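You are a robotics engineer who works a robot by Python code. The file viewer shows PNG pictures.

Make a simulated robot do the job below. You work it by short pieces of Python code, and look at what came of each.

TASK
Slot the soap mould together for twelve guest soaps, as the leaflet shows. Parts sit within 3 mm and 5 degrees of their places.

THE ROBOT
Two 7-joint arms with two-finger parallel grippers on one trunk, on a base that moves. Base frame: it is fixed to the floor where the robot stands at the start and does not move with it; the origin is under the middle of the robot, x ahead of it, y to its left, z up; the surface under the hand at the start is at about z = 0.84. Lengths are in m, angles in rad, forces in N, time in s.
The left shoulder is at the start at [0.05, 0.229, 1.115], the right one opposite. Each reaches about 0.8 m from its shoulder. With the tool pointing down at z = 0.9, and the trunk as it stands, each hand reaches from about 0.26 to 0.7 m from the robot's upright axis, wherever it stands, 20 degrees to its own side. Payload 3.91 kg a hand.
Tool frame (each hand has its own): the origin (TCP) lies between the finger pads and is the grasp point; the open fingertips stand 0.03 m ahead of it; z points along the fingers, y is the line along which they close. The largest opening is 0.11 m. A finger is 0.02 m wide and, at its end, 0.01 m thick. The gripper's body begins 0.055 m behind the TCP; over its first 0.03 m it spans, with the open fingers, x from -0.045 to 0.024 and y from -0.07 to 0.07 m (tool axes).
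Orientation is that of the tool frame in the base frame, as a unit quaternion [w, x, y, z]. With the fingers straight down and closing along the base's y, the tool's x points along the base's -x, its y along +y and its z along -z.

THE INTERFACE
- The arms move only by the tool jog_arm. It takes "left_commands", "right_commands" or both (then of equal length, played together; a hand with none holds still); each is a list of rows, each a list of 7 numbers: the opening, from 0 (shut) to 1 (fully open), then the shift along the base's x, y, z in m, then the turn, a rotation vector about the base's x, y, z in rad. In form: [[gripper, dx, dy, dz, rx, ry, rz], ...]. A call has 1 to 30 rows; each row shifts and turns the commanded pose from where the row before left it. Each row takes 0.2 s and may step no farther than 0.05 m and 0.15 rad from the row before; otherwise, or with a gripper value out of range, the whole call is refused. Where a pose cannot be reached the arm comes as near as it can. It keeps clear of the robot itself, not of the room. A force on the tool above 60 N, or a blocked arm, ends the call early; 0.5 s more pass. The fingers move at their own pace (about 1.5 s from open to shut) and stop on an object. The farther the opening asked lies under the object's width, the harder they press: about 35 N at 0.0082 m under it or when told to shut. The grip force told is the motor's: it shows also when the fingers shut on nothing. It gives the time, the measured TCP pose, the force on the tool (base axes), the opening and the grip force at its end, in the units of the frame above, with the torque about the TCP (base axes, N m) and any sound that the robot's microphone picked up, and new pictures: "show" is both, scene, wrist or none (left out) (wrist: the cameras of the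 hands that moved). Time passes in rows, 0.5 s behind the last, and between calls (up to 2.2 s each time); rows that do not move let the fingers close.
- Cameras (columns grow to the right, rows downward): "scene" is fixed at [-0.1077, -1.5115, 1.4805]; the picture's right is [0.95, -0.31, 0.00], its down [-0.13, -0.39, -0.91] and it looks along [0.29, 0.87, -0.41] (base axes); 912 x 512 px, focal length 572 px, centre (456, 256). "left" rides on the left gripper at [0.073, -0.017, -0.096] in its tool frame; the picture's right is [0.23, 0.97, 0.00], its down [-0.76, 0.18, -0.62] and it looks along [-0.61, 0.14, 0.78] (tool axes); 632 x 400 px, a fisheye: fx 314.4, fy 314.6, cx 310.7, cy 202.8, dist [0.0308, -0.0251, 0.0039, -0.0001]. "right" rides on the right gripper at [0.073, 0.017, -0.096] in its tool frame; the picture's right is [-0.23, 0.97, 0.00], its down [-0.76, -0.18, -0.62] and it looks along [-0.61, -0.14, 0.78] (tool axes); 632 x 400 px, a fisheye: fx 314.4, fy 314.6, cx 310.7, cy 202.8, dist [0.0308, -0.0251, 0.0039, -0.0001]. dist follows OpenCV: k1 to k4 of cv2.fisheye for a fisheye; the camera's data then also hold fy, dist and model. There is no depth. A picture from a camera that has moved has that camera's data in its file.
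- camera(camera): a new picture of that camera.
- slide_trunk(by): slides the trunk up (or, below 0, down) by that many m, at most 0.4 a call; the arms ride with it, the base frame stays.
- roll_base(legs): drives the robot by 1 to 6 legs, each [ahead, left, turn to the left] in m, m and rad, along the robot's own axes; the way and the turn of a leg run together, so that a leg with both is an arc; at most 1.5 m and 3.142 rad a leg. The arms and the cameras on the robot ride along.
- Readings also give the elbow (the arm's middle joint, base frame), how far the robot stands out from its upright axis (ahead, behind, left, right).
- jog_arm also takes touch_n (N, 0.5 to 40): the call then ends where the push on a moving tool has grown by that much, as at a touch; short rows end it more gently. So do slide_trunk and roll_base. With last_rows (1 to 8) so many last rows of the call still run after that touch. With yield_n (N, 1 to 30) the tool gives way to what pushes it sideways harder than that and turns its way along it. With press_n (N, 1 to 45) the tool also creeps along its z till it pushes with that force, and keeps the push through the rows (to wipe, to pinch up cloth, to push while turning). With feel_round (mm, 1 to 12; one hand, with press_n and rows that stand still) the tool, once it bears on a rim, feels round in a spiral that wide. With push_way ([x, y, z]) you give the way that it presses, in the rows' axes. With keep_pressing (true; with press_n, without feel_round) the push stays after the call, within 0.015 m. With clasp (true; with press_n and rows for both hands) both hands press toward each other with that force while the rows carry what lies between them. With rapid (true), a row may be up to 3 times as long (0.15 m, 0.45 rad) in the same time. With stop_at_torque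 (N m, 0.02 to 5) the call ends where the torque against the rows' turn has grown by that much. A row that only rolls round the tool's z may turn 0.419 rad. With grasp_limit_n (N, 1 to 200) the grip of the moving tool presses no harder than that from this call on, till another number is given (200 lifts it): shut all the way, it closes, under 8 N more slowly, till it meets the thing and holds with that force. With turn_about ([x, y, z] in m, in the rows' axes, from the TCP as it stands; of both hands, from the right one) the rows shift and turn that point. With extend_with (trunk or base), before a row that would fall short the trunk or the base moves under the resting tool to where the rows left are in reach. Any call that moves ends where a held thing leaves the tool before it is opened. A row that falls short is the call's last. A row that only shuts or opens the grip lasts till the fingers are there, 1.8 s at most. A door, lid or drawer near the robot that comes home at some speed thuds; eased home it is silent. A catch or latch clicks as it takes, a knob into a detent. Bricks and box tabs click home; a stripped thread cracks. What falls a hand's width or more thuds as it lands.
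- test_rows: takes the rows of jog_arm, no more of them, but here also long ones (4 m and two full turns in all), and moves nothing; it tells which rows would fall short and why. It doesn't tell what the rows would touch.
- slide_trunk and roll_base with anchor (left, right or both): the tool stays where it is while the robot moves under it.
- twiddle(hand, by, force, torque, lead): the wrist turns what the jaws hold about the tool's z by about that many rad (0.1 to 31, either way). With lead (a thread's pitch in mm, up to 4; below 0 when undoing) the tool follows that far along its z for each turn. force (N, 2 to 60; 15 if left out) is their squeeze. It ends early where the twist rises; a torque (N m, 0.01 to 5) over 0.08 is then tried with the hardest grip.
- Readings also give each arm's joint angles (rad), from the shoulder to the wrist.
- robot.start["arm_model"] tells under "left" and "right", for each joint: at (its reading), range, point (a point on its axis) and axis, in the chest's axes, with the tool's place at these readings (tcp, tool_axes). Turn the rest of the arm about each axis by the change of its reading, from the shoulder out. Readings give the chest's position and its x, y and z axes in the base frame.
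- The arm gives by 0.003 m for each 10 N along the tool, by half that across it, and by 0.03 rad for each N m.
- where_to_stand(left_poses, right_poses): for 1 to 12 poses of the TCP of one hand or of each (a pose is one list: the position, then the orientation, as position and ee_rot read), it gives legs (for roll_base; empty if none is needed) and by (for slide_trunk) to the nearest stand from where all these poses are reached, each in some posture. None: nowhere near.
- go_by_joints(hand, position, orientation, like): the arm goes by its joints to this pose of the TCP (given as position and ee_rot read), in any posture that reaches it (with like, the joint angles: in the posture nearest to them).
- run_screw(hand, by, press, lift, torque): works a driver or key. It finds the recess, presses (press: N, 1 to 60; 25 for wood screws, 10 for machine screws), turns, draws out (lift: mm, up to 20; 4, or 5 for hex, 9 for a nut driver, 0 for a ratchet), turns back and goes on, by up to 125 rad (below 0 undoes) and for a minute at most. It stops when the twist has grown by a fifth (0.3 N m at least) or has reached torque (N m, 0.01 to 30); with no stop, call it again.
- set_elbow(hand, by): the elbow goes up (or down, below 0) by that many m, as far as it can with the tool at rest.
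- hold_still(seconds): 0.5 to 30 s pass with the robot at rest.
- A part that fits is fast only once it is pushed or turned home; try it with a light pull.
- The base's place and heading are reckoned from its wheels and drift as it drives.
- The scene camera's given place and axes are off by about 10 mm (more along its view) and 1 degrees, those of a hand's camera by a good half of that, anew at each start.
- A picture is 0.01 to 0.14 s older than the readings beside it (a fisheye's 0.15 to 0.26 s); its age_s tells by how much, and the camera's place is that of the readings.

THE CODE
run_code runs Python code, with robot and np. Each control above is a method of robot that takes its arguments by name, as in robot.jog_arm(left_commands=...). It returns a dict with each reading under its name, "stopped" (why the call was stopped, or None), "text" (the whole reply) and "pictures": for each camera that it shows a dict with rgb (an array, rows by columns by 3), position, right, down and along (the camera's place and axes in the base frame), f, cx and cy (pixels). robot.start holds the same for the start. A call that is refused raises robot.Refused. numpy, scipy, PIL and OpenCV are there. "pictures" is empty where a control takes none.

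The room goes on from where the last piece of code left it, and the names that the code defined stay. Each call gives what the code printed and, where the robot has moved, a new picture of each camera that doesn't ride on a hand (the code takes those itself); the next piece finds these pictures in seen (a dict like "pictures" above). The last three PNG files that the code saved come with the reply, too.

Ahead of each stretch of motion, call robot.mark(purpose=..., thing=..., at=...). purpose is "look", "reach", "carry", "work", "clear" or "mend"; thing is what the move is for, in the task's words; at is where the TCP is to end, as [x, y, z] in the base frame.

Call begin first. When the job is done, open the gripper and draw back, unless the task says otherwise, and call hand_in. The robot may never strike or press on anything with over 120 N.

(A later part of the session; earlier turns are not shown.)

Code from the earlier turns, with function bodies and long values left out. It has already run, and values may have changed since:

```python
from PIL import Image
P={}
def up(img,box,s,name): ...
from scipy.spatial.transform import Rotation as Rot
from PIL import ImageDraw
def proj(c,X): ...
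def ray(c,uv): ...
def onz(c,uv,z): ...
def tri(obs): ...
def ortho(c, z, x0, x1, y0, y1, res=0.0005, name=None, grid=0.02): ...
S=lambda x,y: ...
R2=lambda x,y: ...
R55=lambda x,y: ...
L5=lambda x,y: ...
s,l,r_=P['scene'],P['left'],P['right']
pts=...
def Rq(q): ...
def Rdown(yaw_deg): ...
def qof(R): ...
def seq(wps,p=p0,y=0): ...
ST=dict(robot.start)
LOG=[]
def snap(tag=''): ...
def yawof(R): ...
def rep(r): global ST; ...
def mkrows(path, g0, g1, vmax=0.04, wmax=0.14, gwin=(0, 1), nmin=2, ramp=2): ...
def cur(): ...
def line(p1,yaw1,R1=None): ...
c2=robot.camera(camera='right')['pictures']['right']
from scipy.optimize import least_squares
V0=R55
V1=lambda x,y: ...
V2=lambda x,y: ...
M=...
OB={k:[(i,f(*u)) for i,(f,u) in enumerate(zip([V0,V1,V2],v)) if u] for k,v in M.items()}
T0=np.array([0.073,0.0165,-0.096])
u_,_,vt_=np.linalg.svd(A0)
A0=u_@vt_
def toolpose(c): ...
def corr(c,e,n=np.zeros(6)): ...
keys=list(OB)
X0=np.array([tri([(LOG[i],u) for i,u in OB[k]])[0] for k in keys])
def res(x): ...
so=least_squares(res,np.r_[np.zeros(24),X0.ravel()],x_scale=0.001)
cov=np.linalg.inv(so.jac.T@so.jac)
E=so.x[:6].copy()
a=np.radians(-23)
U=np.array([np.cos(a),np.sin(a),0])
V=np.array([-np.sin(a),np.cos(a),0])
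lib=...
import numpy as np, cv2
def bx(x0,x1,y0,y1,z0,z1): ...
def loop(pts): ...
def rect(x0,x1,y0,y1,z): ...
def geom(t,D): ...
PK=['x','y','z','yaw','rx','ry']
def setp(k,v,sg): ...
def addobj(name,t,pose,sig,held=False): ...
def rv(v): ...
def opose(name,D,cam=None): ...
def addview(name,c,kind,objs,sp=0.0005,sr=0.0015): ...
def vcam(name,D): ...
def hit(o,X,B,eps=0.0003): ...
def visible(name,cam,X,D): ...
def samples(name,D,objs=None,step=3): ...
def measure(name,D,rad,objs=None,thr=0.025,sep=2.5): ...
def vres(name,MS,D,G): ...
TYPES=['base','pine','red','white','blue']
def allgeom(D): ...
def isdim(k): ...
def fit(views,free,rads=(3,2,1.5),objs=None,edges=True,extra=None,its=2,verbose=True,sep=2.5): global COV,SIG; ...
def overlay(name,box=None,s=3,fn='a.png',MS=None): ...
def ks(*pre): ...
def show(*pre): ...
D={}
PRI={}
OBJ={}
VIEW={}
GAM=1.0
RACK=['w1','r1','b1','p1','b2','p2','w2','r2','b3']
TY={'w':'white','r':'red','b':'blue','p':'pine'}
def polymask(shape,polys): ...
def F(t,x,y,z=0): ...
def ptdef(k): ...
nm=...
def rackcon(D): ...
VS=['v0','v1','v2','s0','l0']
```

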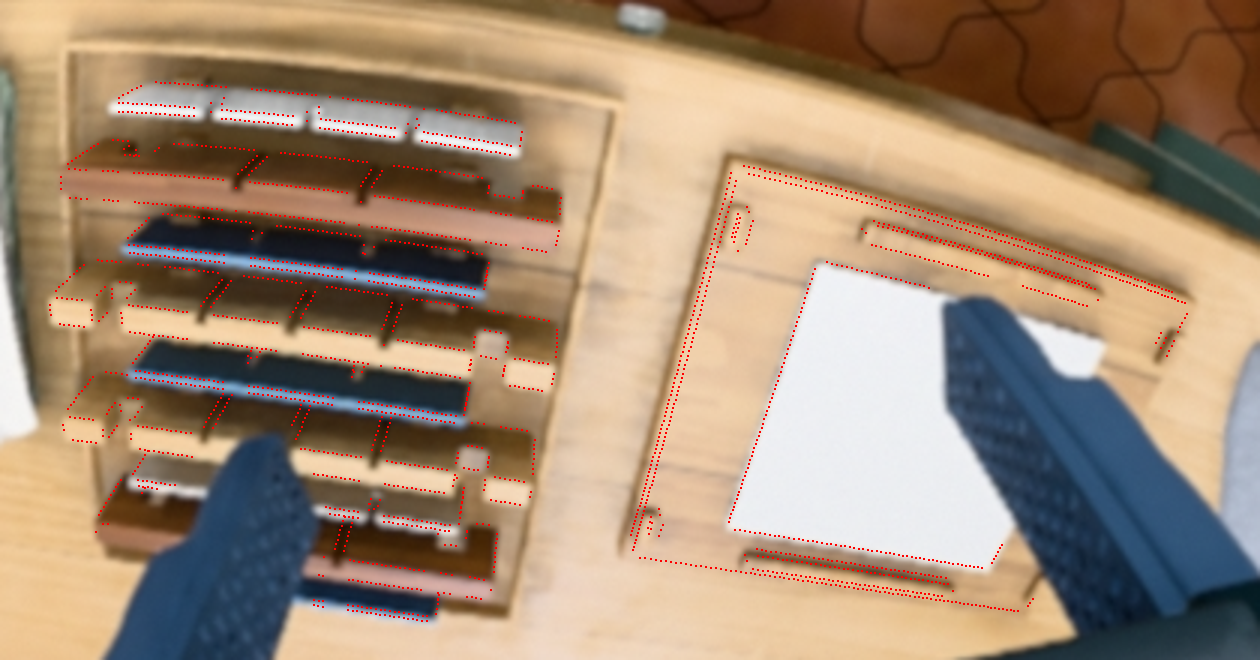

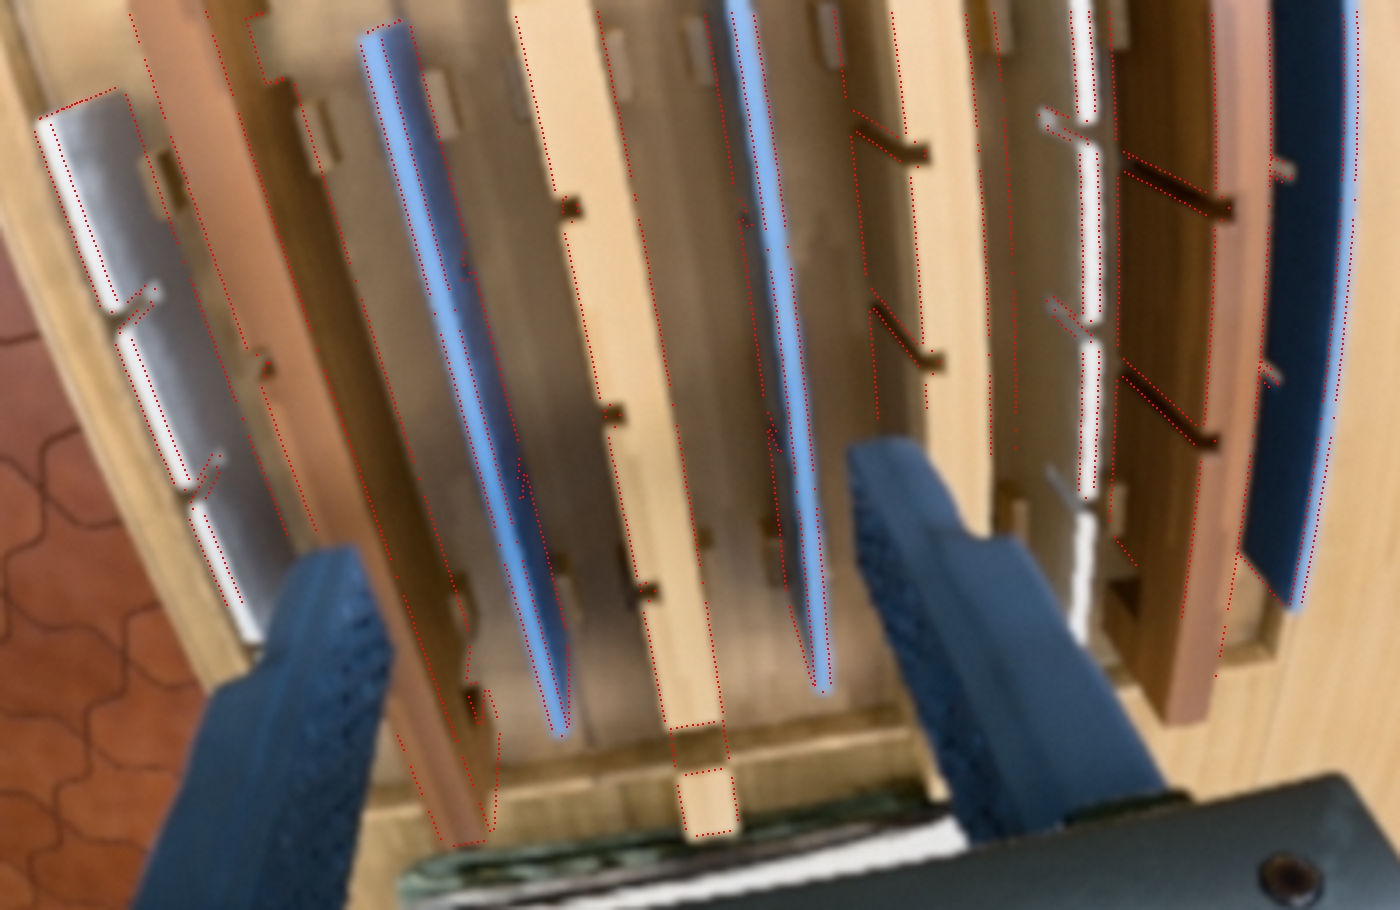

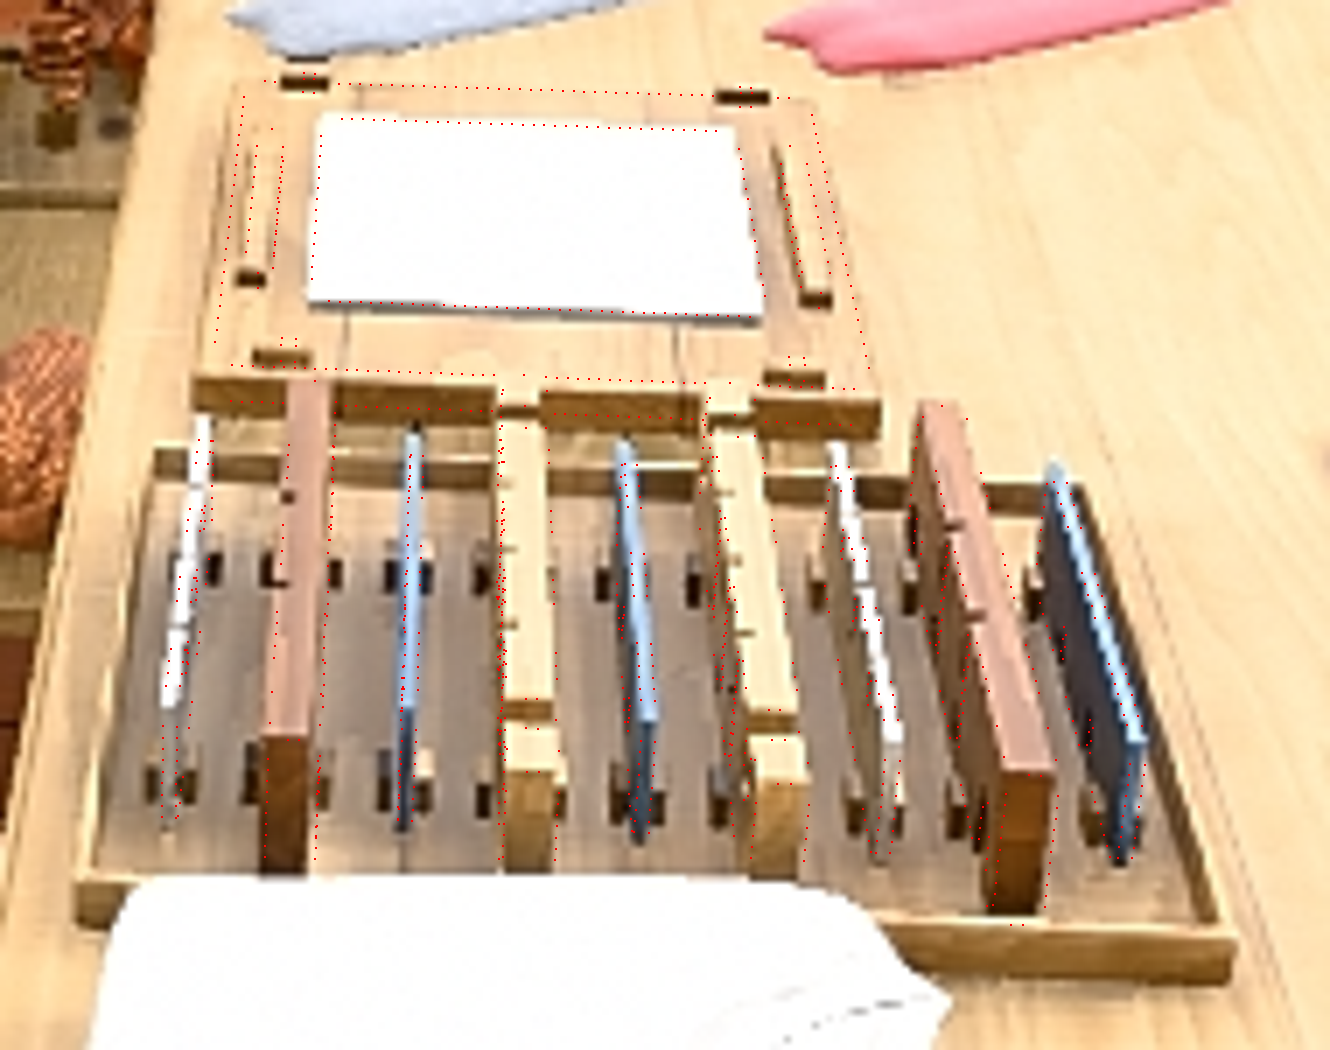

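```python
for i in range(3):
    for j in range(6): PRI['v%d.n%d'%(i,j)]=(0,0.0008 if j<3 else 0.003)
D.update({'base.L':.276,'base.W':.236,'base.SX':.126,'base.RY':.098,'base.SY':.089})
for v in VIEW.values(): v['pts']=[(a,b,c_,0.3) for a,b,c_,w in v['pts']]
import time; t0=time.time()
MS=fit(VS,list(D),rads=(2.5,2,1.5,1.2),extra=rackcon)
print(time.time()-t0)
show('E','G',*TYPES,'B',*RACK,*VS,'zr')
overlay('l0',(0,0,280,200),5,'a.png',MS)
ims=[]
W=Image.new('RGB',(1440,960))
for i in range(3):
    cam=vcam('v%d'%i,D); g=LOG[i]['gap']/2
    for j,sg in enumerate((-1,1)):
        Xt=np.array([[x,sg*(g+y),z] for x in(.01,0,-.01) for y in(0,.01) for z in(.03,0)])
        uv=proj(cam,Xt@cam['tM'].T+cam['tp']); c0=(uv[4]+[-30,-18]).astype(int)
        im=Image.fromarray(LOG[i]['rgb']).crop((*c0,*(c0+60))).resize((480,480),Image.BICUBIC); d=ImageDraw.Draw(im)
        for u in (uv+.5-c0)*8: d.ellipse([*(u-2),*(u+2)],fill=(255,0,0))
        W.paste(im,(480*i,480*j)); print(i,j,c0)
W.save('b.png')
```

```text
{'v0': (996, 0.25), 'v1': (1210, 0.23), 'v2': (1381, 0.14), 's0': (320, 0.22), 'l0': (468, 0.18)}
8.294132471084595
E E0=3.79(0.98) E1=-5.84(0.95) E2=-5.79(3.08) E3=-1.38(2.20) E4=-0.48(2.27) E5=-8.68(5.24) Ef=-0.42(1.65) Ecx=-92.69(448.13) Ecy=354.26(458.54)
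G pitchA=43.89(0.21) pitchB=55.02(0.31) GW=4.40(0.12) GD=4.86(0.10)
base FL=173.11(0.83) FW=163.10(0.76) FH=6.39(0.24) L=276.93(1.28) W=237.94(1.09) H=16.97(0.44) RL=136.32(0.98) RY=96.80(0.46) RW=10.91(0.33) RH=6.61(0.33) SX=126.53(0.65) SW=5.81(0.55) SY=88.71(1.60) SL=19.91(2.91)
pine L=247.34(1.12) T=14.47(0.08) H=48.32(0.33) NX=93.04(0.43) NW=14.99(0.23) ND=24.50(0.33)
red L=226.61(1.03) T=14.27(0.08) H=48.59(0.30) NX=87.97(0.42) NW=15.96(0.36) ND=24.41(0.51)
white L=180.83(0.84) T=4.67(0.06) H=42.10(0.30) NW=4.79(0.16) ND=21.54(0.40)
blue L=169.71(0.79) T=4.49(0.05) H=42.13(0.33) NW=5.77(0.36) ND=19.87(0.42)
B x=506.58(1.72) y=-245.89(1.70) z=863.67(3.25) yaw=66.22(0.29) rx=0.00(0.02) ry=-0.00(0.02)
w1 x=275.36(0.72) y=-497.33(0.72) z=886.45(3.21) yaw=66.31(0.30) rx=0.22(0.16) ry=0.00(0.03)
r1 x=306.17(0.74) y=-510.62(0.75) z=892.95(3.20) yaw=66.22(0.29) rx=0.11(0.12) ry=0.01(0.03)
b1 x=337.04(0.80) y=-524.14(0.82) z=886.55(3.21) yaw=66.23(0.29) rx=-0.15(0.15) ry=-0.00(0.03)
p1 x=367.82(0.87) y=-537.76(0.89) z=892.68(3.20) yaw=66.21(0.29) rx=-0.09(0.20) ry=0.00(0.03)
b2 x=398.88(0.98) y=-551.15(1.01) z=886.48(3.21) yaw=66.24(0.30) rx=-0.08(0.21) ry=-0.00(0.03)
p2 x=429.57(1.09) y=-565.08(1.13) z=892.65(3.20) yaw=66.20(0.29) rx=0.06(0.22) ry=0.00(0.03)
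w2 x=460.62(1.21) y=-578.83(1.27) z=886.45(3.21) yaw=66.22(0.30) rx=0.07(0.38) ry=-0.00(0.03)
r2 x=491.31(1.34) y=-592.21(1.41) z=892.97(3.20) yaw=66.11(0.30) rx=-0.29(0.20) ry=0.00(0.03)
b3 x=522.35(1.49) y=-605.97(1.58) z=886.49(3.21) yaw=66.15(0.31) rx=-0.11(0.51) ry=-0.00(0.03)
v0 n0=0.52(0.72) n1=-0.18(0.72) n2=-0.53(0.62) n3=2.56(2.09) n4=-2.09(2.02) n5=-4.78(1.78)
v1 n0=-0.76(0.55) n1=0.49(0.54) n2=0.56(0.49) n3=-4.15(1.92) n4=-0.55(1.95) n5=7.24(1.76)
v2 n0=0.27(0.72) n1=-0.35(0.72) n2=0.12(0.61) n3=5.47(2.07) n4=-2.00(2.12) n5=-1.50(1.76)
s0 n0=2.52(5.58) n1=16.49(5.02) n2=-9.40(3.85) n3=-13.31(1.41) n4=7.27(2.23) n5=-4.30(5.08)
l0 n0=-1.61(2.59) n1=-1.83(2.39) n2=-5.74(3.27) n3=6.09(2.56) n4=5.10(3.00) n5=-8.50(5.11)
zr zr=844.36(3.27)
0 0 [189 161]
0 1 [403 121]
1 0 [208 157]
1 1 [381 124]
2 0 [226 153]
2 1 [361 127]
at 5 s; pictures: a.png, b.png
```

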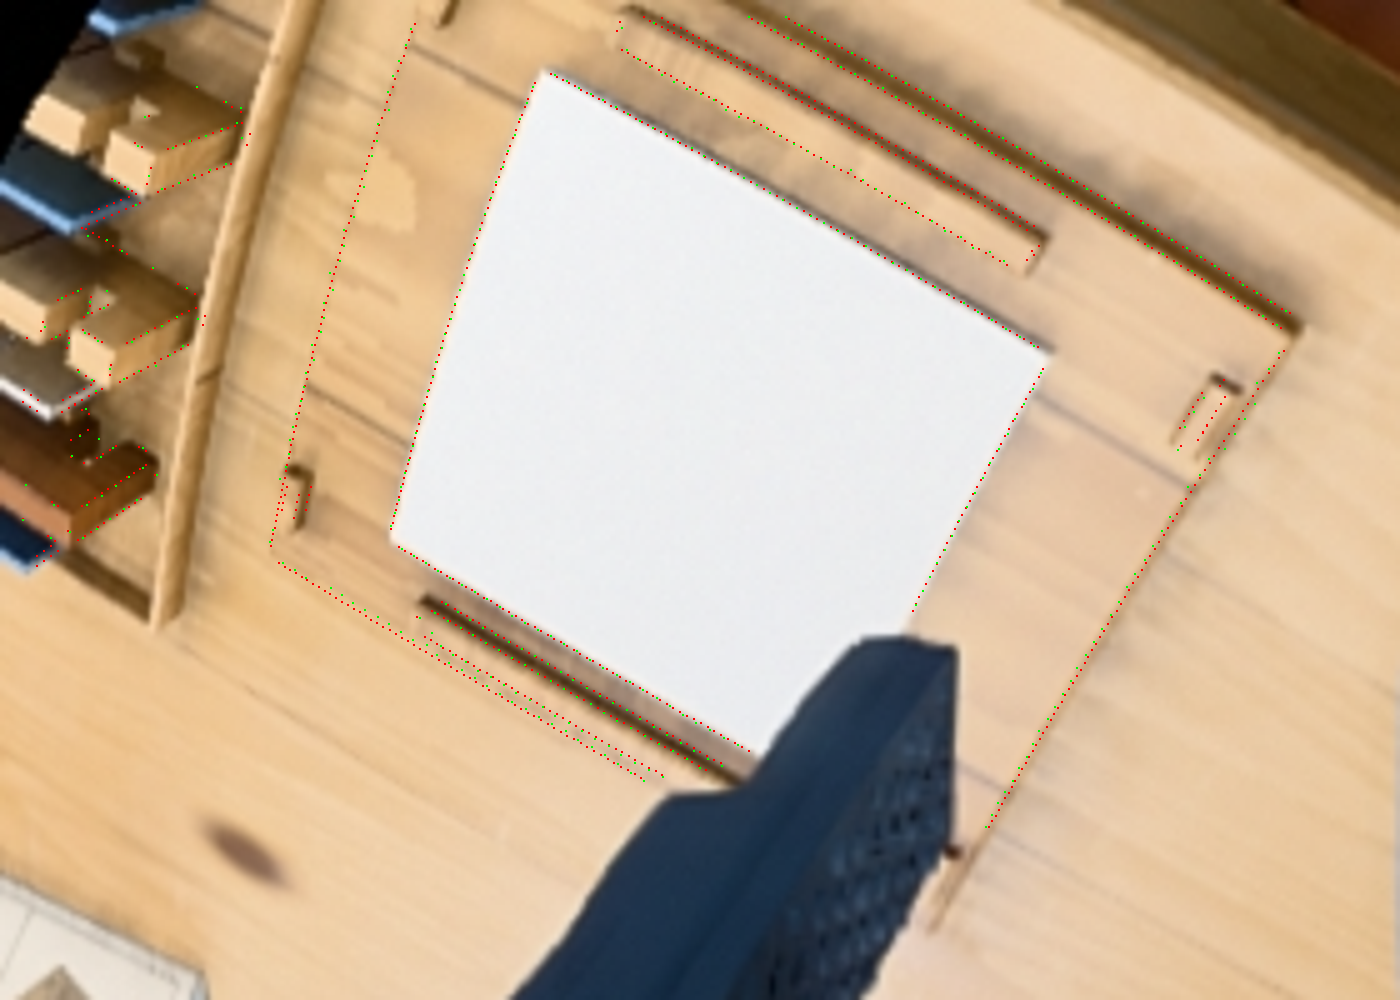

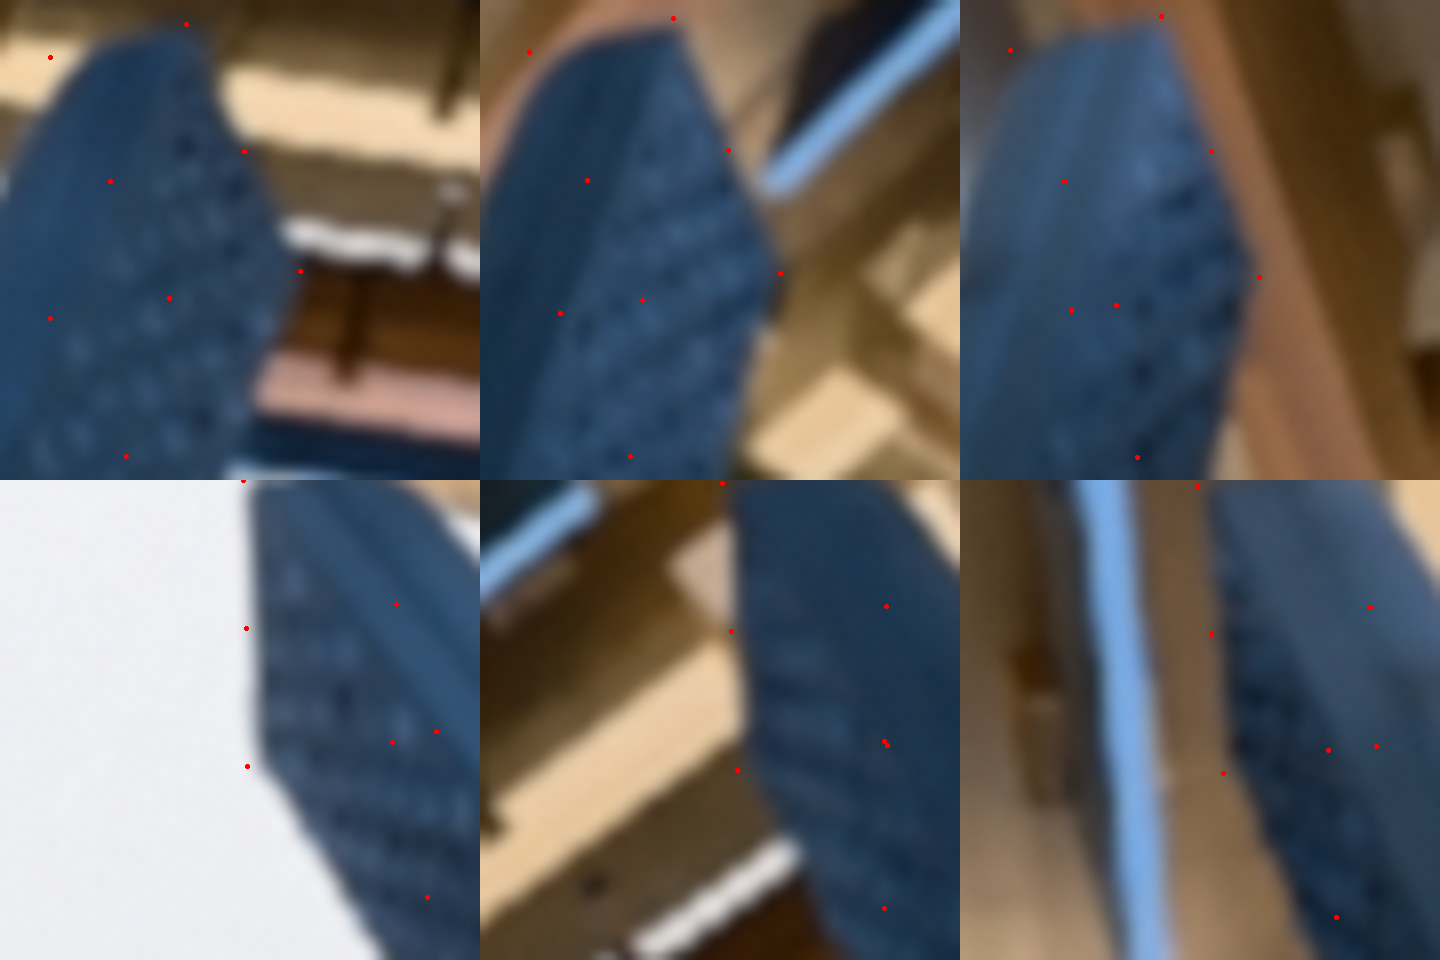

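```python
FP=[]
for i,(cl,cr,ln,lf,rn,rf) in enumerate([((189,161),(403,121),(192,27),(303,265),(251,3),(262,285)),((208,157),(381,124),(195,25),(307,270),(250,5),(268,285)),((226,153),(361,127),(203,22),(300,272),(248,5),(277,290))]):
    g=LOG[i]['gap']/2
    for c0,u,sx,sy in[(cl,ln,1,-1),(cl,lf,-1,-1),(cr,rn,1,1),(cr,rf,-1,1)]: FP.append((sx,sy,g,np.array(c0)+np.array(u)/8-.5))
setp('fw',0.01,0.0005); setp('fg',0,0.0004); setp('fz',0.03,0.0005)
def fingcon(D):
    cam=vcam('v0',D); X=np.array([[sx*D['fw'],sy*(g+D['fg']),D['fz']] for sx,sy,g,u in FP])
    return list(((proj(cam,X@cam['tM'].T+cam['tp'])-np.array([f[3] for f in FP]))/0.7).ravel())
def allcon(D): return rackcon(D)+fingcon(D)
def setgam(g):
    global GAM
    GAM=g
    for v in VIEW.values(): v['im']=((v['c']['avg'] if 'avg' in v['c'] else v['c']['rgb'])/255.)**g
for g in (2.2,1.0):
    setgam(g)
    MS=fit(VS,list(D),rads=(2,1.5,1.2),extra=allcon)
    show('E','G',*TYPES,'B','p1','p2','v0','v1','v2','zr','fw','fg','fz')
cam=vcam('v2',D)
for u in [V2(912,440),V2(965,537),V2(1020,540),V2(1165,788)]:
    d=ray(cam,u)@cam['tM']; o=(cam['position']-cam['tp'])@cam['tM']; X=o+d*(0.009-o[0])/d[0]; print((X-[0,LOG[2]['gap']/2,0]).round(4))
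```

```text
{'v0': (907, 0.16), 'v1': (1044, 0.13), 'v2': (1244, 0.12), 's0': (329, 0.23), 'l0': (436, 0.15)}
E E0=4.10(0.57) E1=-5.89(0.40) E2=-5.85(0.96) E3=0.14(2.15) E4=-1.43(2.25) E5=-7.12(2.45) Ef=0.62(1.66) Ecx=-116.73(447.06) Ecy=229.03(457.17)
G pitchA=43.82(0.18) pitchB=55.22(0.31) GW=5.52(0.14) GD=4.98(0.09)
base FL=172.50(0.73) FW=162.11(0.64) FH=6.68(0.22) L=275.92(1.12) W=236.91(0.93) H=17.41(0.45) RL=136.88(0.97) RY=96.68(0.39) RW=10.16(0.33) RH=8.08(0.31) SX=126.62(0.55) SW=6.34(0.37) SY=88.47(1.59) SL=19.95(2.91)
pine L=247.22(0.94) T=13.78(0.07) H=49.73(0.34) NX=92.70(0.36) NW=14.87(0.23) ND=24.22(0.31)
red L=227.54(0.88) T=13.52(0.07) H=49.98(0.32) NX=88.40(0.48) NW=17.01(0.68) ND=25.18(0.82)
white L=180.38(0.79) T=4.04(0.06) H=43.56(0.33) NW=4.99(0.15) ND=21.26(0.37)
blue L=171.15(0.68) T=3.81(0.05) H=43.90(0.35) NW=5.24(0.57) ND=21.40(0.69)
B x=506.15(1.10) y=-246.72(1.05) z=864.29(1.42) yaw=66.15(0.16) rx=0.00(0.02) ry=-0.00(0.02)
p1 x=367.41(0.58) y=-538.08(0.74) z=893.14(1.31) yaw=66.14(0.16) rx=-0.06(0.24) ry=-0.00(0.03)
p2 x=429.06(0.70) y=-565.27(0.87) z=893.14(1.32) yaw=66.16(0.16) rx=-0.08(0.29) ry=0.00(0.03)
v0 n0=0.23(0.63) n1=0.06(0.59) n2=-0.79(0.60) n3=3.34(2.00) n4=-1.70(2.00) n5=-4.59(1.72)
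v1 n0=-0.65(0.50) n1=0.68(0.51) n2=0.44(0.49) n3=-3.63(1.91) n4=-1.46(1.93) n5=7.26(1.71)
v2 n0=0.45(0.65) n1=-0.76(0.56) n2=0.51(0.59) n3=5.47(2.07) n4=-1.12(2.11) n5=-1.59(1.72)
zr zr=843.42(1.45)
fw fw=9.79(0.13)
fg fg=0.25(0.26)
fz fz=30.00(0.49)
{'v0': (997, 0.24), 'v1': (1213, 0.23), 'v2': (1372, 0.14), 's0': (319, 0.23), 'l0': (472, 0.16)}
E E0=3.74(0.56) E1=-6.13(0.39) E2=-5.71(0.96) E3=-0.89(2.14) E4=-0.53(2.26) E5=-7.80(2.45) Ef=-0.29(1.64) Ecx=-82.24(446.70) Ecy=391.03(457.75)
G pitchA=43.87(0.18) pitchB=54.97(0.28) GW=4.40(0.12) GD=4.85(0.10)
base FL=172.89(0.73) FW=162.90(0.65) FH=6.36(0.24) L=276.77(1.13) W=237.62(0.93) H=16.90(0.44) RL=136.75(0.91) RY=96.63(0.40) RW=10.74(0.34) RH=6.79(0.33) SX=126.56(0.56) SW=6.53(0.39) SY=88.61(1.59) SL=19.92(2.91)
pine L=247.01(0.94) T=14.45(0.07) H=48.22(0.31) NX=92.88(0.36) NW=14.93(0.23) ND=24.42(0.33)
red L=226.34(0.88) T=14.26(0.07) H=48.54(0.28) NX=87.85(0.37) NW=15.98(0.37) ND=24.37(0.51)
white L=180.65(0.73) T=4.65(0.06) H=42.05(0.29) NW=4.92(0.16) ND=21.67(0.38)
blue L=169.57(0.68) T=4.49(0.05) H=42.07(0.32) NW=5.80(0.36) ND=19.84(0.42)
B x=506.26(1.10) y=-246.37(1.05) z=863.88(1.43) yaw=66.17(0.16) rx=0.00(0.02) ry=-0.00(0.02)
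p1 x=367.44(0.58) y=-537.82(0.74) z=892.88(1.31) yaw=66.16(0.16) rx=-0.05(0.20) ry=0.00(0.03)
p2 x=429.09(0.70) y=-565.15(0.87) z=892.85(1.32) yaw=66.16(0.16) rx=0.09(0.22) ry=0.00(0.03)
v0 n0=0.39(0.63) n1=-0.00(0.59) n2=-0.63(0.60) n3=3.13(1.99) n4=-2.03(1.99) n5=-4.61(1.72)
v1 n0=-0.64(0.50) n1=0.56(0.51) n2=0.59(0.49) n3=-3.90(1.91) n4=-0.72(1.93) n5=7.27(1.71)
v2 n0=0.29(0.64) n1=-0.61(0.56) n2=0.21(0.59) n3=5.28(2.05) n4=-2.02(2.09) n5=-1.43(1.71)
zr zr=844.66(1.45)
fw fw=9.78(0.12)
fg fg=0.20(0.26)
fz fz=29.99(0.49)
[0.009  0.0094 0.0308]
[0.009  0.0086 0.0046]
[0.009  0.0145 0.0021]
[ 0.009   0.0139 -0.0395]
at 5 s; pictures: none, as the robot has not moved
```

```python
setgam(2.0)
lib=lib.replace("thr=0.025","thr=0.012").replace("np.clip(b/0.1,0.3,1)","np.clip(b/0.07,0.3,1)"); exec(lib)
MS=fit(VS,list(D),rads=(2,1.5,1.2),extra=allcon)
show('G',*TYPES,'p1')
def truepose(v):
    c=vcam(v,D); return c['tp'],Rot.from_matrix(c['tM'])
def line2(p0,R0,p1,R1,y1=None):
    y0=yawof(R0); y1=yawof(R1) if y1 is None else y1
    e0=(R0*Rdown(y0).inv()).as_rotvec(); e1=(R1*Rdown(y1).inv()).as_rotvec(); p1=np.array(p1)
    return lambda s:(p0+(p1-p0)*s, Rot.from_rotvec(e0*(1-s)+e1*s)*Rdown(y0+(y1-y0)*s))
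CMD=[np.array([0.369,-0.5254,1.0013]),Rot.from_rotvec([-0.004,-0.0003,0])*Rdown(-112.95)]
HIST=[]
def jog(rows,**kw):
    r=robot.jog_arm(right_commands=[[float(a) for a in q] for q in rows],**kw); rep(r)
    for q in rows: CMD[0]=CMD[0]+q[1:4]; CMD[1]=Rot.from_rotvec(q[4:7])*CMD[1]
    p,R=cur(); print('   read-cmd mm',((p-CMD[0])*1000).round(1),'mrad',((R*CMD[1].inv()).as_rotvec()*1000).round(1))
    HIST.append((rows,kw,r))
    if r['stopped']: CMD[0],CMD[1]=p,R
    return r
def sm(s): s=np.clip(s,0,1); return s*s*(3-2*s)
tp,tR=truepose('v2'); Rp,pp=opose('p1',D)
goal=pp+[0,0,0.003]; Rg=Rdown(np.degrees(D['p1.yaw'])-180)
ln=line2(tp,tR,goal,Rg)
def path(s):
    p,R=ln(sm(s/0.6)); p=p.copy(); p[2]=ln(s)[0][2]; return p,R
rows=mkrows(path,0.6,0.027/0.11,vmax=0.018,gwin=(0,0.45))
print(np.round(rows,4))
robot.mark(purpose='reach',thing='first long wall of the soap mould',at=[float(a) for a in goal])
jog(rows)
def snap(tag='',n=3):
    ps=[robot.camera(camera='right')['pictures']['right'] for i in range(n+1)][1:]
    c=dict(ps[-1]); c['avg']=np.mean([p['rgb'] for p in ps],0); c['rgb']=c['avg'].round().astype(np.uint8)
    c['p'],c['R']=cur(); c['gap']=ST['right_finger_gap']; c['tag']=tag; c['q']=ST['right_joint angles']; c['cmd']=(CMD[0].copy(),CMD[1])
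    LOG.append(c); return c
WORLD=RACK+['B']
def newview(n=2):
    c=snap(n=n); name='v%d'%(len(LOG)-1); addview(name,c,'right',WORLD,0.0008,0.004); VS.append(name); return name
v=newview(); MS=fit([v],ks(v),rads=(6,4,2,1.5)); show(v); overlay(v,s=2,MS=MS)
def rel(v,ob):
    cam=vcam(v,D); R,t=opose(ob,D,cam); F=cam['tM']@np.diag([1.,-1,-1])
    return (t-cam['tp'])@F, Rot.from_matrix(F.T@R)
t,R=rel(v,'p1'); print((t*1000).round(2),R.as_euler('ZYX',degrees=True).round(2))
```

```text
{'v0': (988, 0.17), 'v1': (1166, 0.14), 'v2': (1390, 0.12), 's0': (331, 0.23), 'l0': (436, 0.15)}
G pitchA=43.86(0.18) pitchB=55.13(0.30) GW=5.32(0.13) GD=4.97(0.09)
base FL=172.53(0.73) FW=162.21(0.64) FH=6.69(0.21) L=276.15(1.12) W=236.83(0.92) H=17.34(0.45) RL=136.83(0.93) RY=96.67(0.39) RW=10.40(0.31) RH=7.82(0.30) SX=126.65(0.55) SW=6.34(0.37) SY=88.42(0.84) SL=19.54(1.43)
pine L=247.18(0.93) T=13.89(0.07) H=49.39(0.31) NX=92.65(0.36) NW=14.84(0.22) ND=24.14(0.31)
red L=227.42(0.88) T=13.63(0.07) H=49.58(0.29) NX=88.12(0.40) NW=15.95(0.47) ND=25.06(0.61)
white L=180.62(0.78) T=4.10(0.06) H=43.07(0.30) NW=4.97(0.14) ND=21.27(0.35)
blue L=170.99(0.67) T=3.91(0.05) H=43.52(0.32) NW=5.46(0.49) ND=21.23(0.49)
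p1 x=367.51(0.58) y=-538.03(0.74) z=893.16(1.31) yaw=66.14(0.16) rx=-0.02(0.20) ry=-0.00(0.03)
[[ 5.015e-01 -0.000e+00 -3.000e-04 -5.900e-03  0.000e+00 -0.000e+00
  -3.000e-04]
 [ 4.030e-01 -0.000e+00 -2.300e-03 -1.150e-02  1.000e-04 -2.000e-04
  -2.000e-03]
 [ 3.045e-01 -0.000e+00 -5.400e-03 -1.680e-02  3.000e-04 -4.000e-04
  -4.600e-03]
 [ 2.455e-01 -0.000e+00 -4.800e-03 -1.700e-02  3.000e-04 -4.000e-04
  -4.200e-03]
 [ 2.455e-01 -0.000e+00 -1.200e-03 -1.760e-02  1.000e-04 -1.000e-04
  -1.000e-03]
 [ 2.455e-01  0.000e+00  0.000e+00 -1.770e-02  0.000e+00  0.000e+00
   0.000e+00]
 [ 2.455e-01  0.000e+00  0.000e+00 -1.180e-02  0.000e+00  0.000e+00
   0.000e+00]
 [ 2.455e-01  0.000e+00  0.000e+00 -5.900e-03  0.000e+00  0.000e+00
   0.000e+00]]
t 6.7 p [0.3679, -0.5386, 0.8961] yaw -113.51 tilt [-0.0011  0.0017] F [-0.9, -0.4, 0.2] T [0.01, 0.0, -0.02] gap 0.0268 grip 0.1 stop None
    right joints allow a turn about the tool's z of: [4.712, -1.92]
   read-cmd mm [-1.1  0.8 -1. ] mrad [4.8 2.4 2.3]
{'v3': (1638, 0.17)}
v3 n0=-0.61(0.02) n1=0.57(0.03) n2=1.01(0.02) n3=-1.40(0.40) n4=-2.71(0.32) n5=-3.19(0.22)
[-0.1  -0.04 -4.23] [-0.09  0.07 -0.1 ]
at 7 s; pictures: scene, a.png
```

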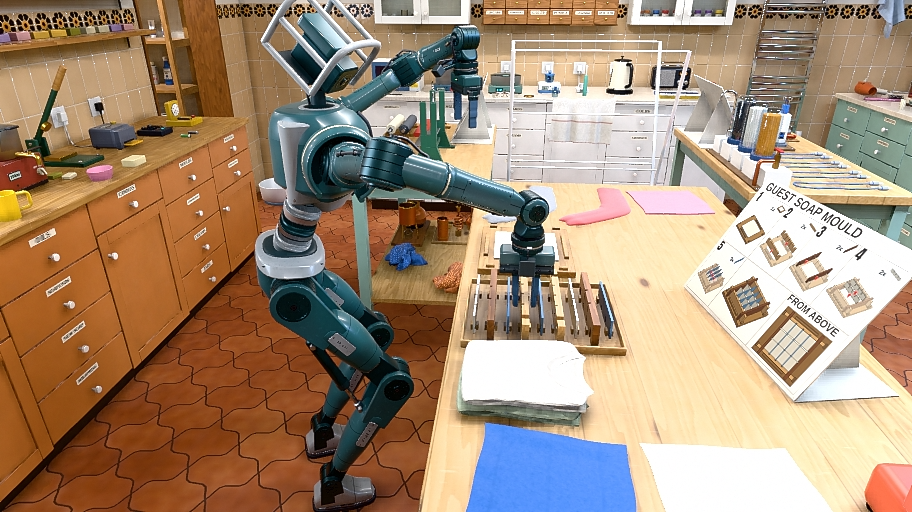

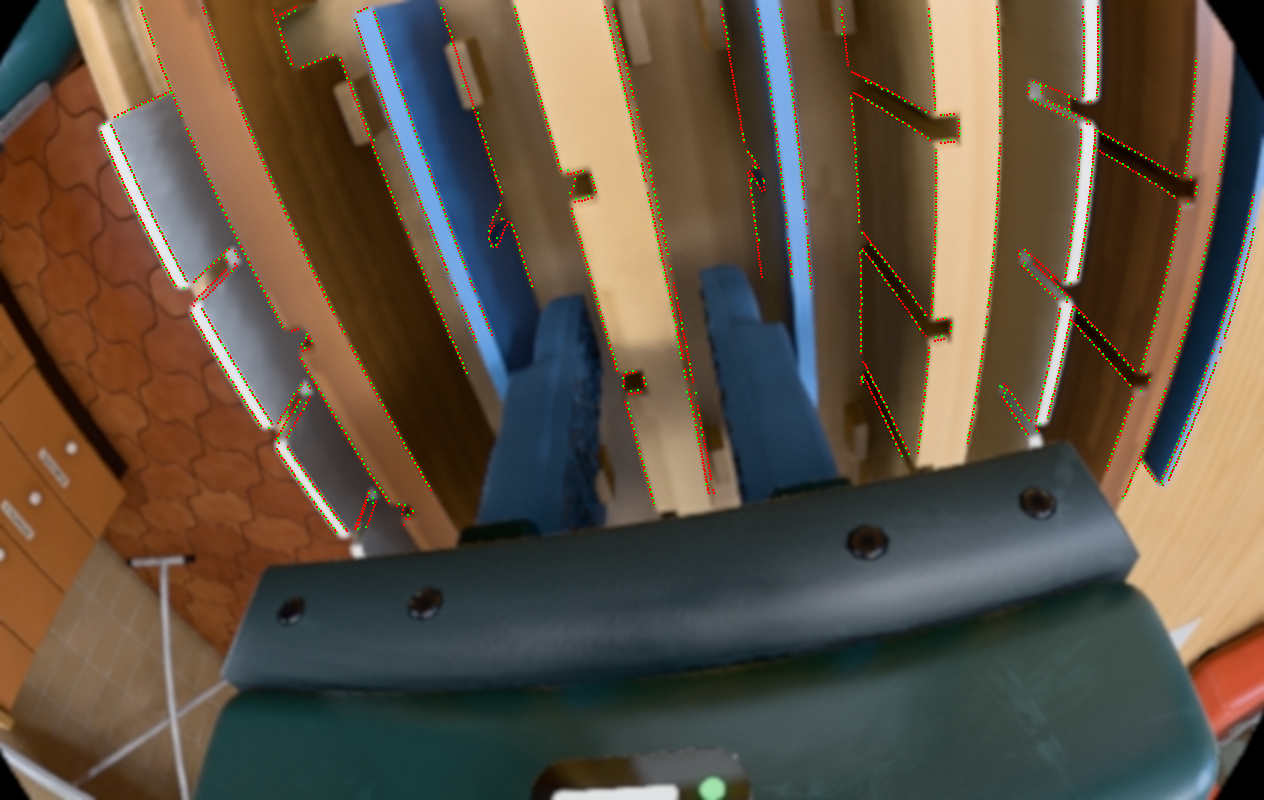

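```python
CMD[:]=truepose('v3')
jog([[0,0,0,0,0,0,0]])
def hold(ob,vprev):
    t,R=rel(vprev,ob); e=R.as_euler('ZYX'); WORLD.remove(ob)
    addobj(ob+'h',OBJ[ob]['t'],[t[0],0,t[2],np.round(e[0]/np.pi)*np.pi,0,e[1]],[.0007,.0005,.001,.004,.004,.006],held=True); WORLD.append(ob+'h')
hold('p1','v3')
v=newview(); MS=fit([v],ks(v,'p1h'),rads=(4,2,1.5)); show(v,'p1h'); overlay(v,s=2,MS=MS)
def poly(wps,rad):
    # wps: list of [x,y,z,yaw_deg]; rounded corners; rad: list of (before,after) blend lengths
    W=[np.array(w,float) for w in wps]; sc=np.array([1,1,1,np.radians(1)*0.04/0.148]); pts=[W[0]]
    for i in range(1,len(W)-1):
        a,b,c=W[i-1],W[i],W[i+1]; la=np.linalg.norm((b-a)*sc); lc=np.linalg.norm((c-b)*sc)
        p=b+(a-b)*min(rad[i-1][0]/la,0.99 if i==1 else .5); q=b+(c-b)*min(rad[i-1][1]/lc,0.99 if i==len(W)-2 else .5)
        for t in np.linspace(0,1,15): pts.append((1-t)**2*p+2*t*(1-t)*b+t*t*q)
    pts.append(W[-1]); pts=np.array(pts); L=np.r_[0,np.cumsum(np.linalg.norm(np.diff(pts,axis=0)*sc,axis=1)+1e-9)]; L/=L[-1]
    return lambda s:np.array([np.interp(s,L,pts[:,k]) for k in range(4)])
def arc(p1,R1,ztop,y1=None,r0=(0.02,0.05),r1=(0.06,0.02)):
    p0,R0=CMD; y0=yawof(R0); y1=yawof(R1) if y1 is None else y1
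    e0=(R0*Rdown(y0).inv()).as_rotvec(); e1=(R1*Rdown(y1).inv()).as_rotvec()
    f=poly([[*p0,y0],[p0[0],p0[1],ztop,y0],[p1[0],p1[1],ztop,y1],[*p1,y1]],[r0,r1])
    def path(s):
        w=f(s); k=sm((s-.25)/.5); return w[:3],Rot.from_rotvec(e0*(1-k)+e1*k)*Rdown(w[3])
    return path
def toolfor(held,Rw,tw):
    # tool pose that puts the held part at (Rw,tw)
    Rh,th=opose(held,D); F=Rw@Rh.T
    return tw-F@th, Rot.from_matrix(F@np.diag([1.,-1,-1]))
def inbase(x,y,z,yawdeg,B='B'):
    R,t=opose(B,D); return R@rv([0,0,np.radians(yawdeg)]), R@np.array([x,y,z])+t
ys=(D['base.FW']/2+D['base.RY'])/2
gp,gR=toolfor('p1h',*inbase(0,ys,D['pine.H']-D['base.FH'],180)); print(gp,yawof(gR))
rows=mkrows(arc(gp+[0,0,0.025],gR,0.985),0,0,vmax=0.04,wmax=0.148,ramp=2); print(len(rows)); print(np.round(rows,3))
print(robot.test_rows(right_commands=rows[:30])['text'])
```

```text
t 7.5 p [0.3679, -0.5387, 0.8961] yaw -113.51 tilt [-0.0011  0.0017] F [0.6, -0.3, -0.7] T [0.02, 0.01, -0.05] gap 0.0139 grip 34.1 stop None
    left_mean force: [-0.24, 0.0, -0.23]
    right_mean force: [0.07, 0.05, 0.21]
    right joints allow a turn about the tool's z of: [4.712, -1.92]
   read-cmd mm [ 0.4 -0.8 -1.3] mrad [-0.   0.2  4.5]
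{'v4': (1649, 0.17)}
v4 n0=-0.58(0.02) n1=0.71(0.03) n2=-0.01(0.02) n3=-1.27(0.39) n4=-2.74(0.33) n5=-3.25(0.22)
p1h x=-0.20(0.13) y=0.25(0.05) z=-4.32(0.26) yaw=0.08(0.05) rx=-0.18(0.07) ry=0.29(0.25)
[ 0.42457701 -0.21084191  0.91139931] -293.9227373201759
26
[[ 0.     0.     0.     0.013  0.     0.     0.   ]
 [ 0.     0.     0.     0.027  0.     0.     0.   ]
 [ 0.     0.     0.002  0.04  -0.     0.    -0.022]
 [ 0.     0.003  0.015  0.008 -0.     0.    -0.148]
 [ 0.     0.003  0.015  0.    -0.     0.    -0.148]
 [ 0.     0.003  0.015  0.    -0.     0.    -0.148]
 [ 0.     0.003  0.015  0.    -0.     0.    -0.148]
 [ 0.     0.003  0.015  0.    -0.     0.    -0.148]
 [ 0.     0.003  0.015  0.    -0.001  0.    -0.148]
 [ 0.     0.003  0.015  0.    -0.001 -0.    -0.148]
 [ 0.     0.003  0.015  0.    -0.001 -0.    -0.148]
 [ 0.     0.003  0.015  0.    -0.001 -0.    -0.148]
 [ 0.     0.003  0.015  0.    -0.001 -0.    -0.148]
 [ 0.     0.003  0.015  0.    -0.001 -0.001 -0.148]
 [ 0.     0.003  0.015  0.    -0.001 -0.001 -0.148]
 [ 0.     0.003  0.015  0.    -0.001 -0.001 -0.148]
 [ 0.     0.003  0.015  0.    -0.001 -0.001 -0.148]
 [ 0.     0.003  0.015  0.    -0.    -0.001 -0.148]
 [ 0.     0.003  0.015  0.    -0.    -0.001 -0.148]
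 [ 0.     0.003  0.015  0.     0.    -0.001 -0.148]
 [ 0.     0.003  0.015  0.     0.    -0.001 -0.148]
 [ 0.     0.003  0.015  0.     0.    -0.001 -0.148]
 [ 0.     0.003  0.015 -0.     0.    -0.001 -0.148]
 [ 0.     0.003  0.015 -0.009  0.    -0.001 -0.148]
 [ 0.     0.     0.002 -0.026  0.    -0.    -0.022]
 [ 0.     0.     0.    -0.013  0.     0.     0.   ]]
every row is in reach
at 8 s; pictures: scene, a.png
```

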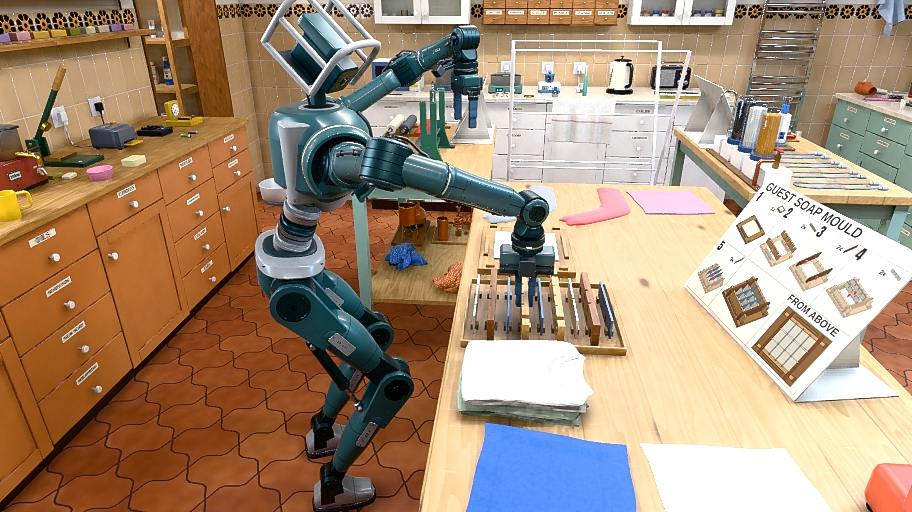

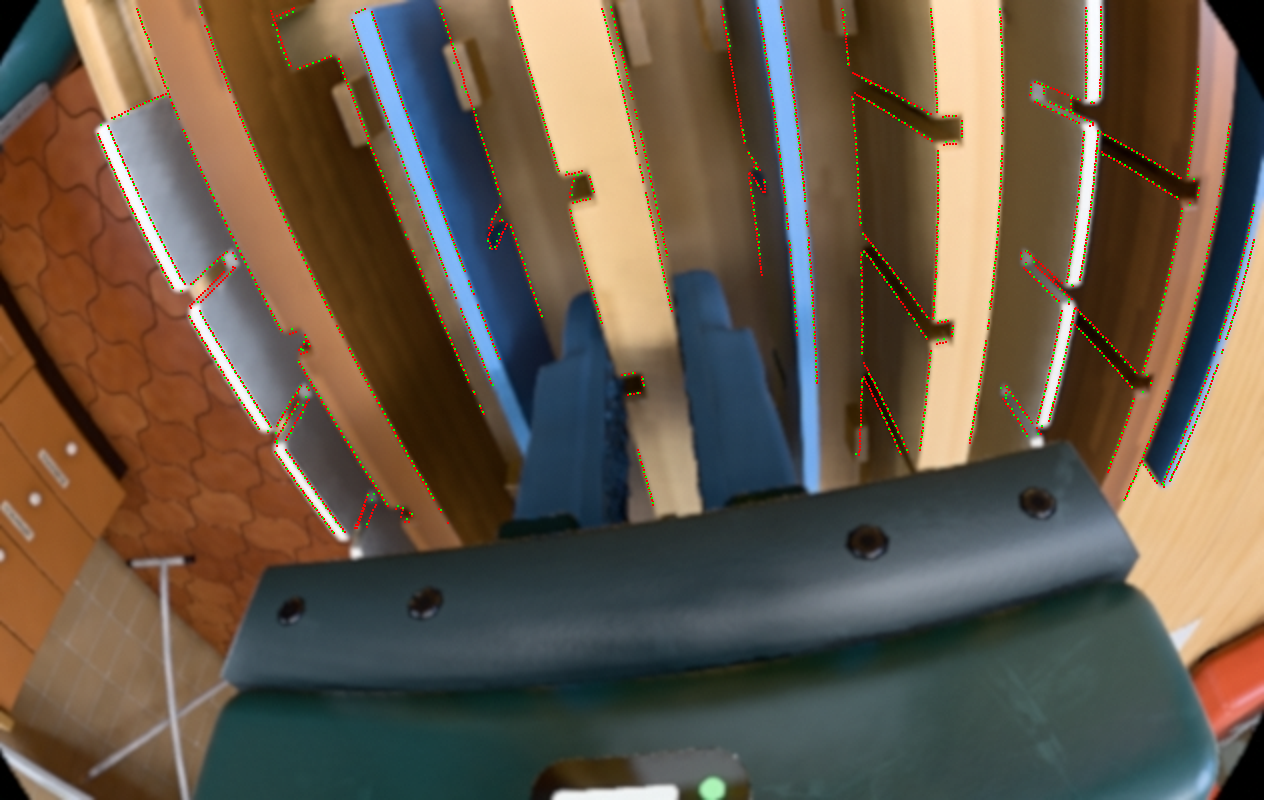

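```python
def rehold(ob,v):
    t,R=rel(v,ob); e=R.as_euler('ZYX'); h=ob+'h'
    setp(h+'.x',t[0],.0003); setp(h+'.z',t[2],.0002); setp(h+'.ry',e[1],.001)
    return fit([v],ks(v,h),rads=(2,1.5))
rehold('p1','v4'); show('p1h'); CMD[:]=truepose('v4')
gp,gR=toolfor('p1h',*inbase(0,ys,D['pine.H']-D['base.FH'],180)); print(gp,yawof(gR))
rows=mkrows(arc(gp+[0,0,0.025],gR,0.985,r0=(.025,.08),r1=(.2,.04)),0,0,vmax=0.035,wmax=0.148,ramp=2); print(len(rows))
robot.mark(purpose='carry',thing='first long wall of the soap mould',at=[float(a) for a in gp])
jog(rows)
v=newview(); overlay(v,s=2,fn='a.png')
MS=fit([v],ks(v),rads=(6,4,2,1.5),objs=['B']);MS=fit([v],ks(v,'p1h'),rads=(2,1.5)); show(v,'p1h'); overlay(v,s=2,MS=MS,fn='b.png')
lc=robot.camera(camera='left')['pictures']['left']; up(lc['rgb'],(0,0,316,200),4,'c.png')
```

```text
{'v4': (1649, 0.17)}
p1h x=0.07(0.11) y=0.15(0.04) z=-3.60(0.16) yaw=0.08(0.04) rx=-0.10(0.07) ry=0.08(0.06)
[ 0.42478438 -0.2106514   0.91067552] -293.9201860001541
26
t 8.8 p [0.3727, -0.5169, 0.9835] yaw -125.90 tilt [ 0.0036 -0.0027] F [-0.1, -0.1, -0.1] T [0.03, 0.03, -0.03] gap 0.0 grip 27.4 stop stopped in row 5 (right hand): the held thing left the tool; the commanded pose is now the measured one
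    right joints allow a turn about the tool's z of: [4.363, -2.094]
    stopped in row 5 (right hand): the held thing left the tool; the commanded pose is now the measured one
   read-cmd mm [ -52.1 -306.2   47.8] mrad [  -6.7    6.3 2932.5]
{}
{'v5': (1229, 0.13)}
v5 n0=-0.47(0.07) n1=0.51(0.09) n2=-0.63(0.04) n3=-0.50(0.64) n4=-1.86(0.57) n5=-2.02(0.26)
p1h x=-0.11(0.29) y=-0.00(0.12) z=-3.22(0.20) yaw=0.07(0.13) rx=0.06(0.16) ry=0.07(0.06)
at 9 s; pictures: scene, a.png, b.png, c.png
```

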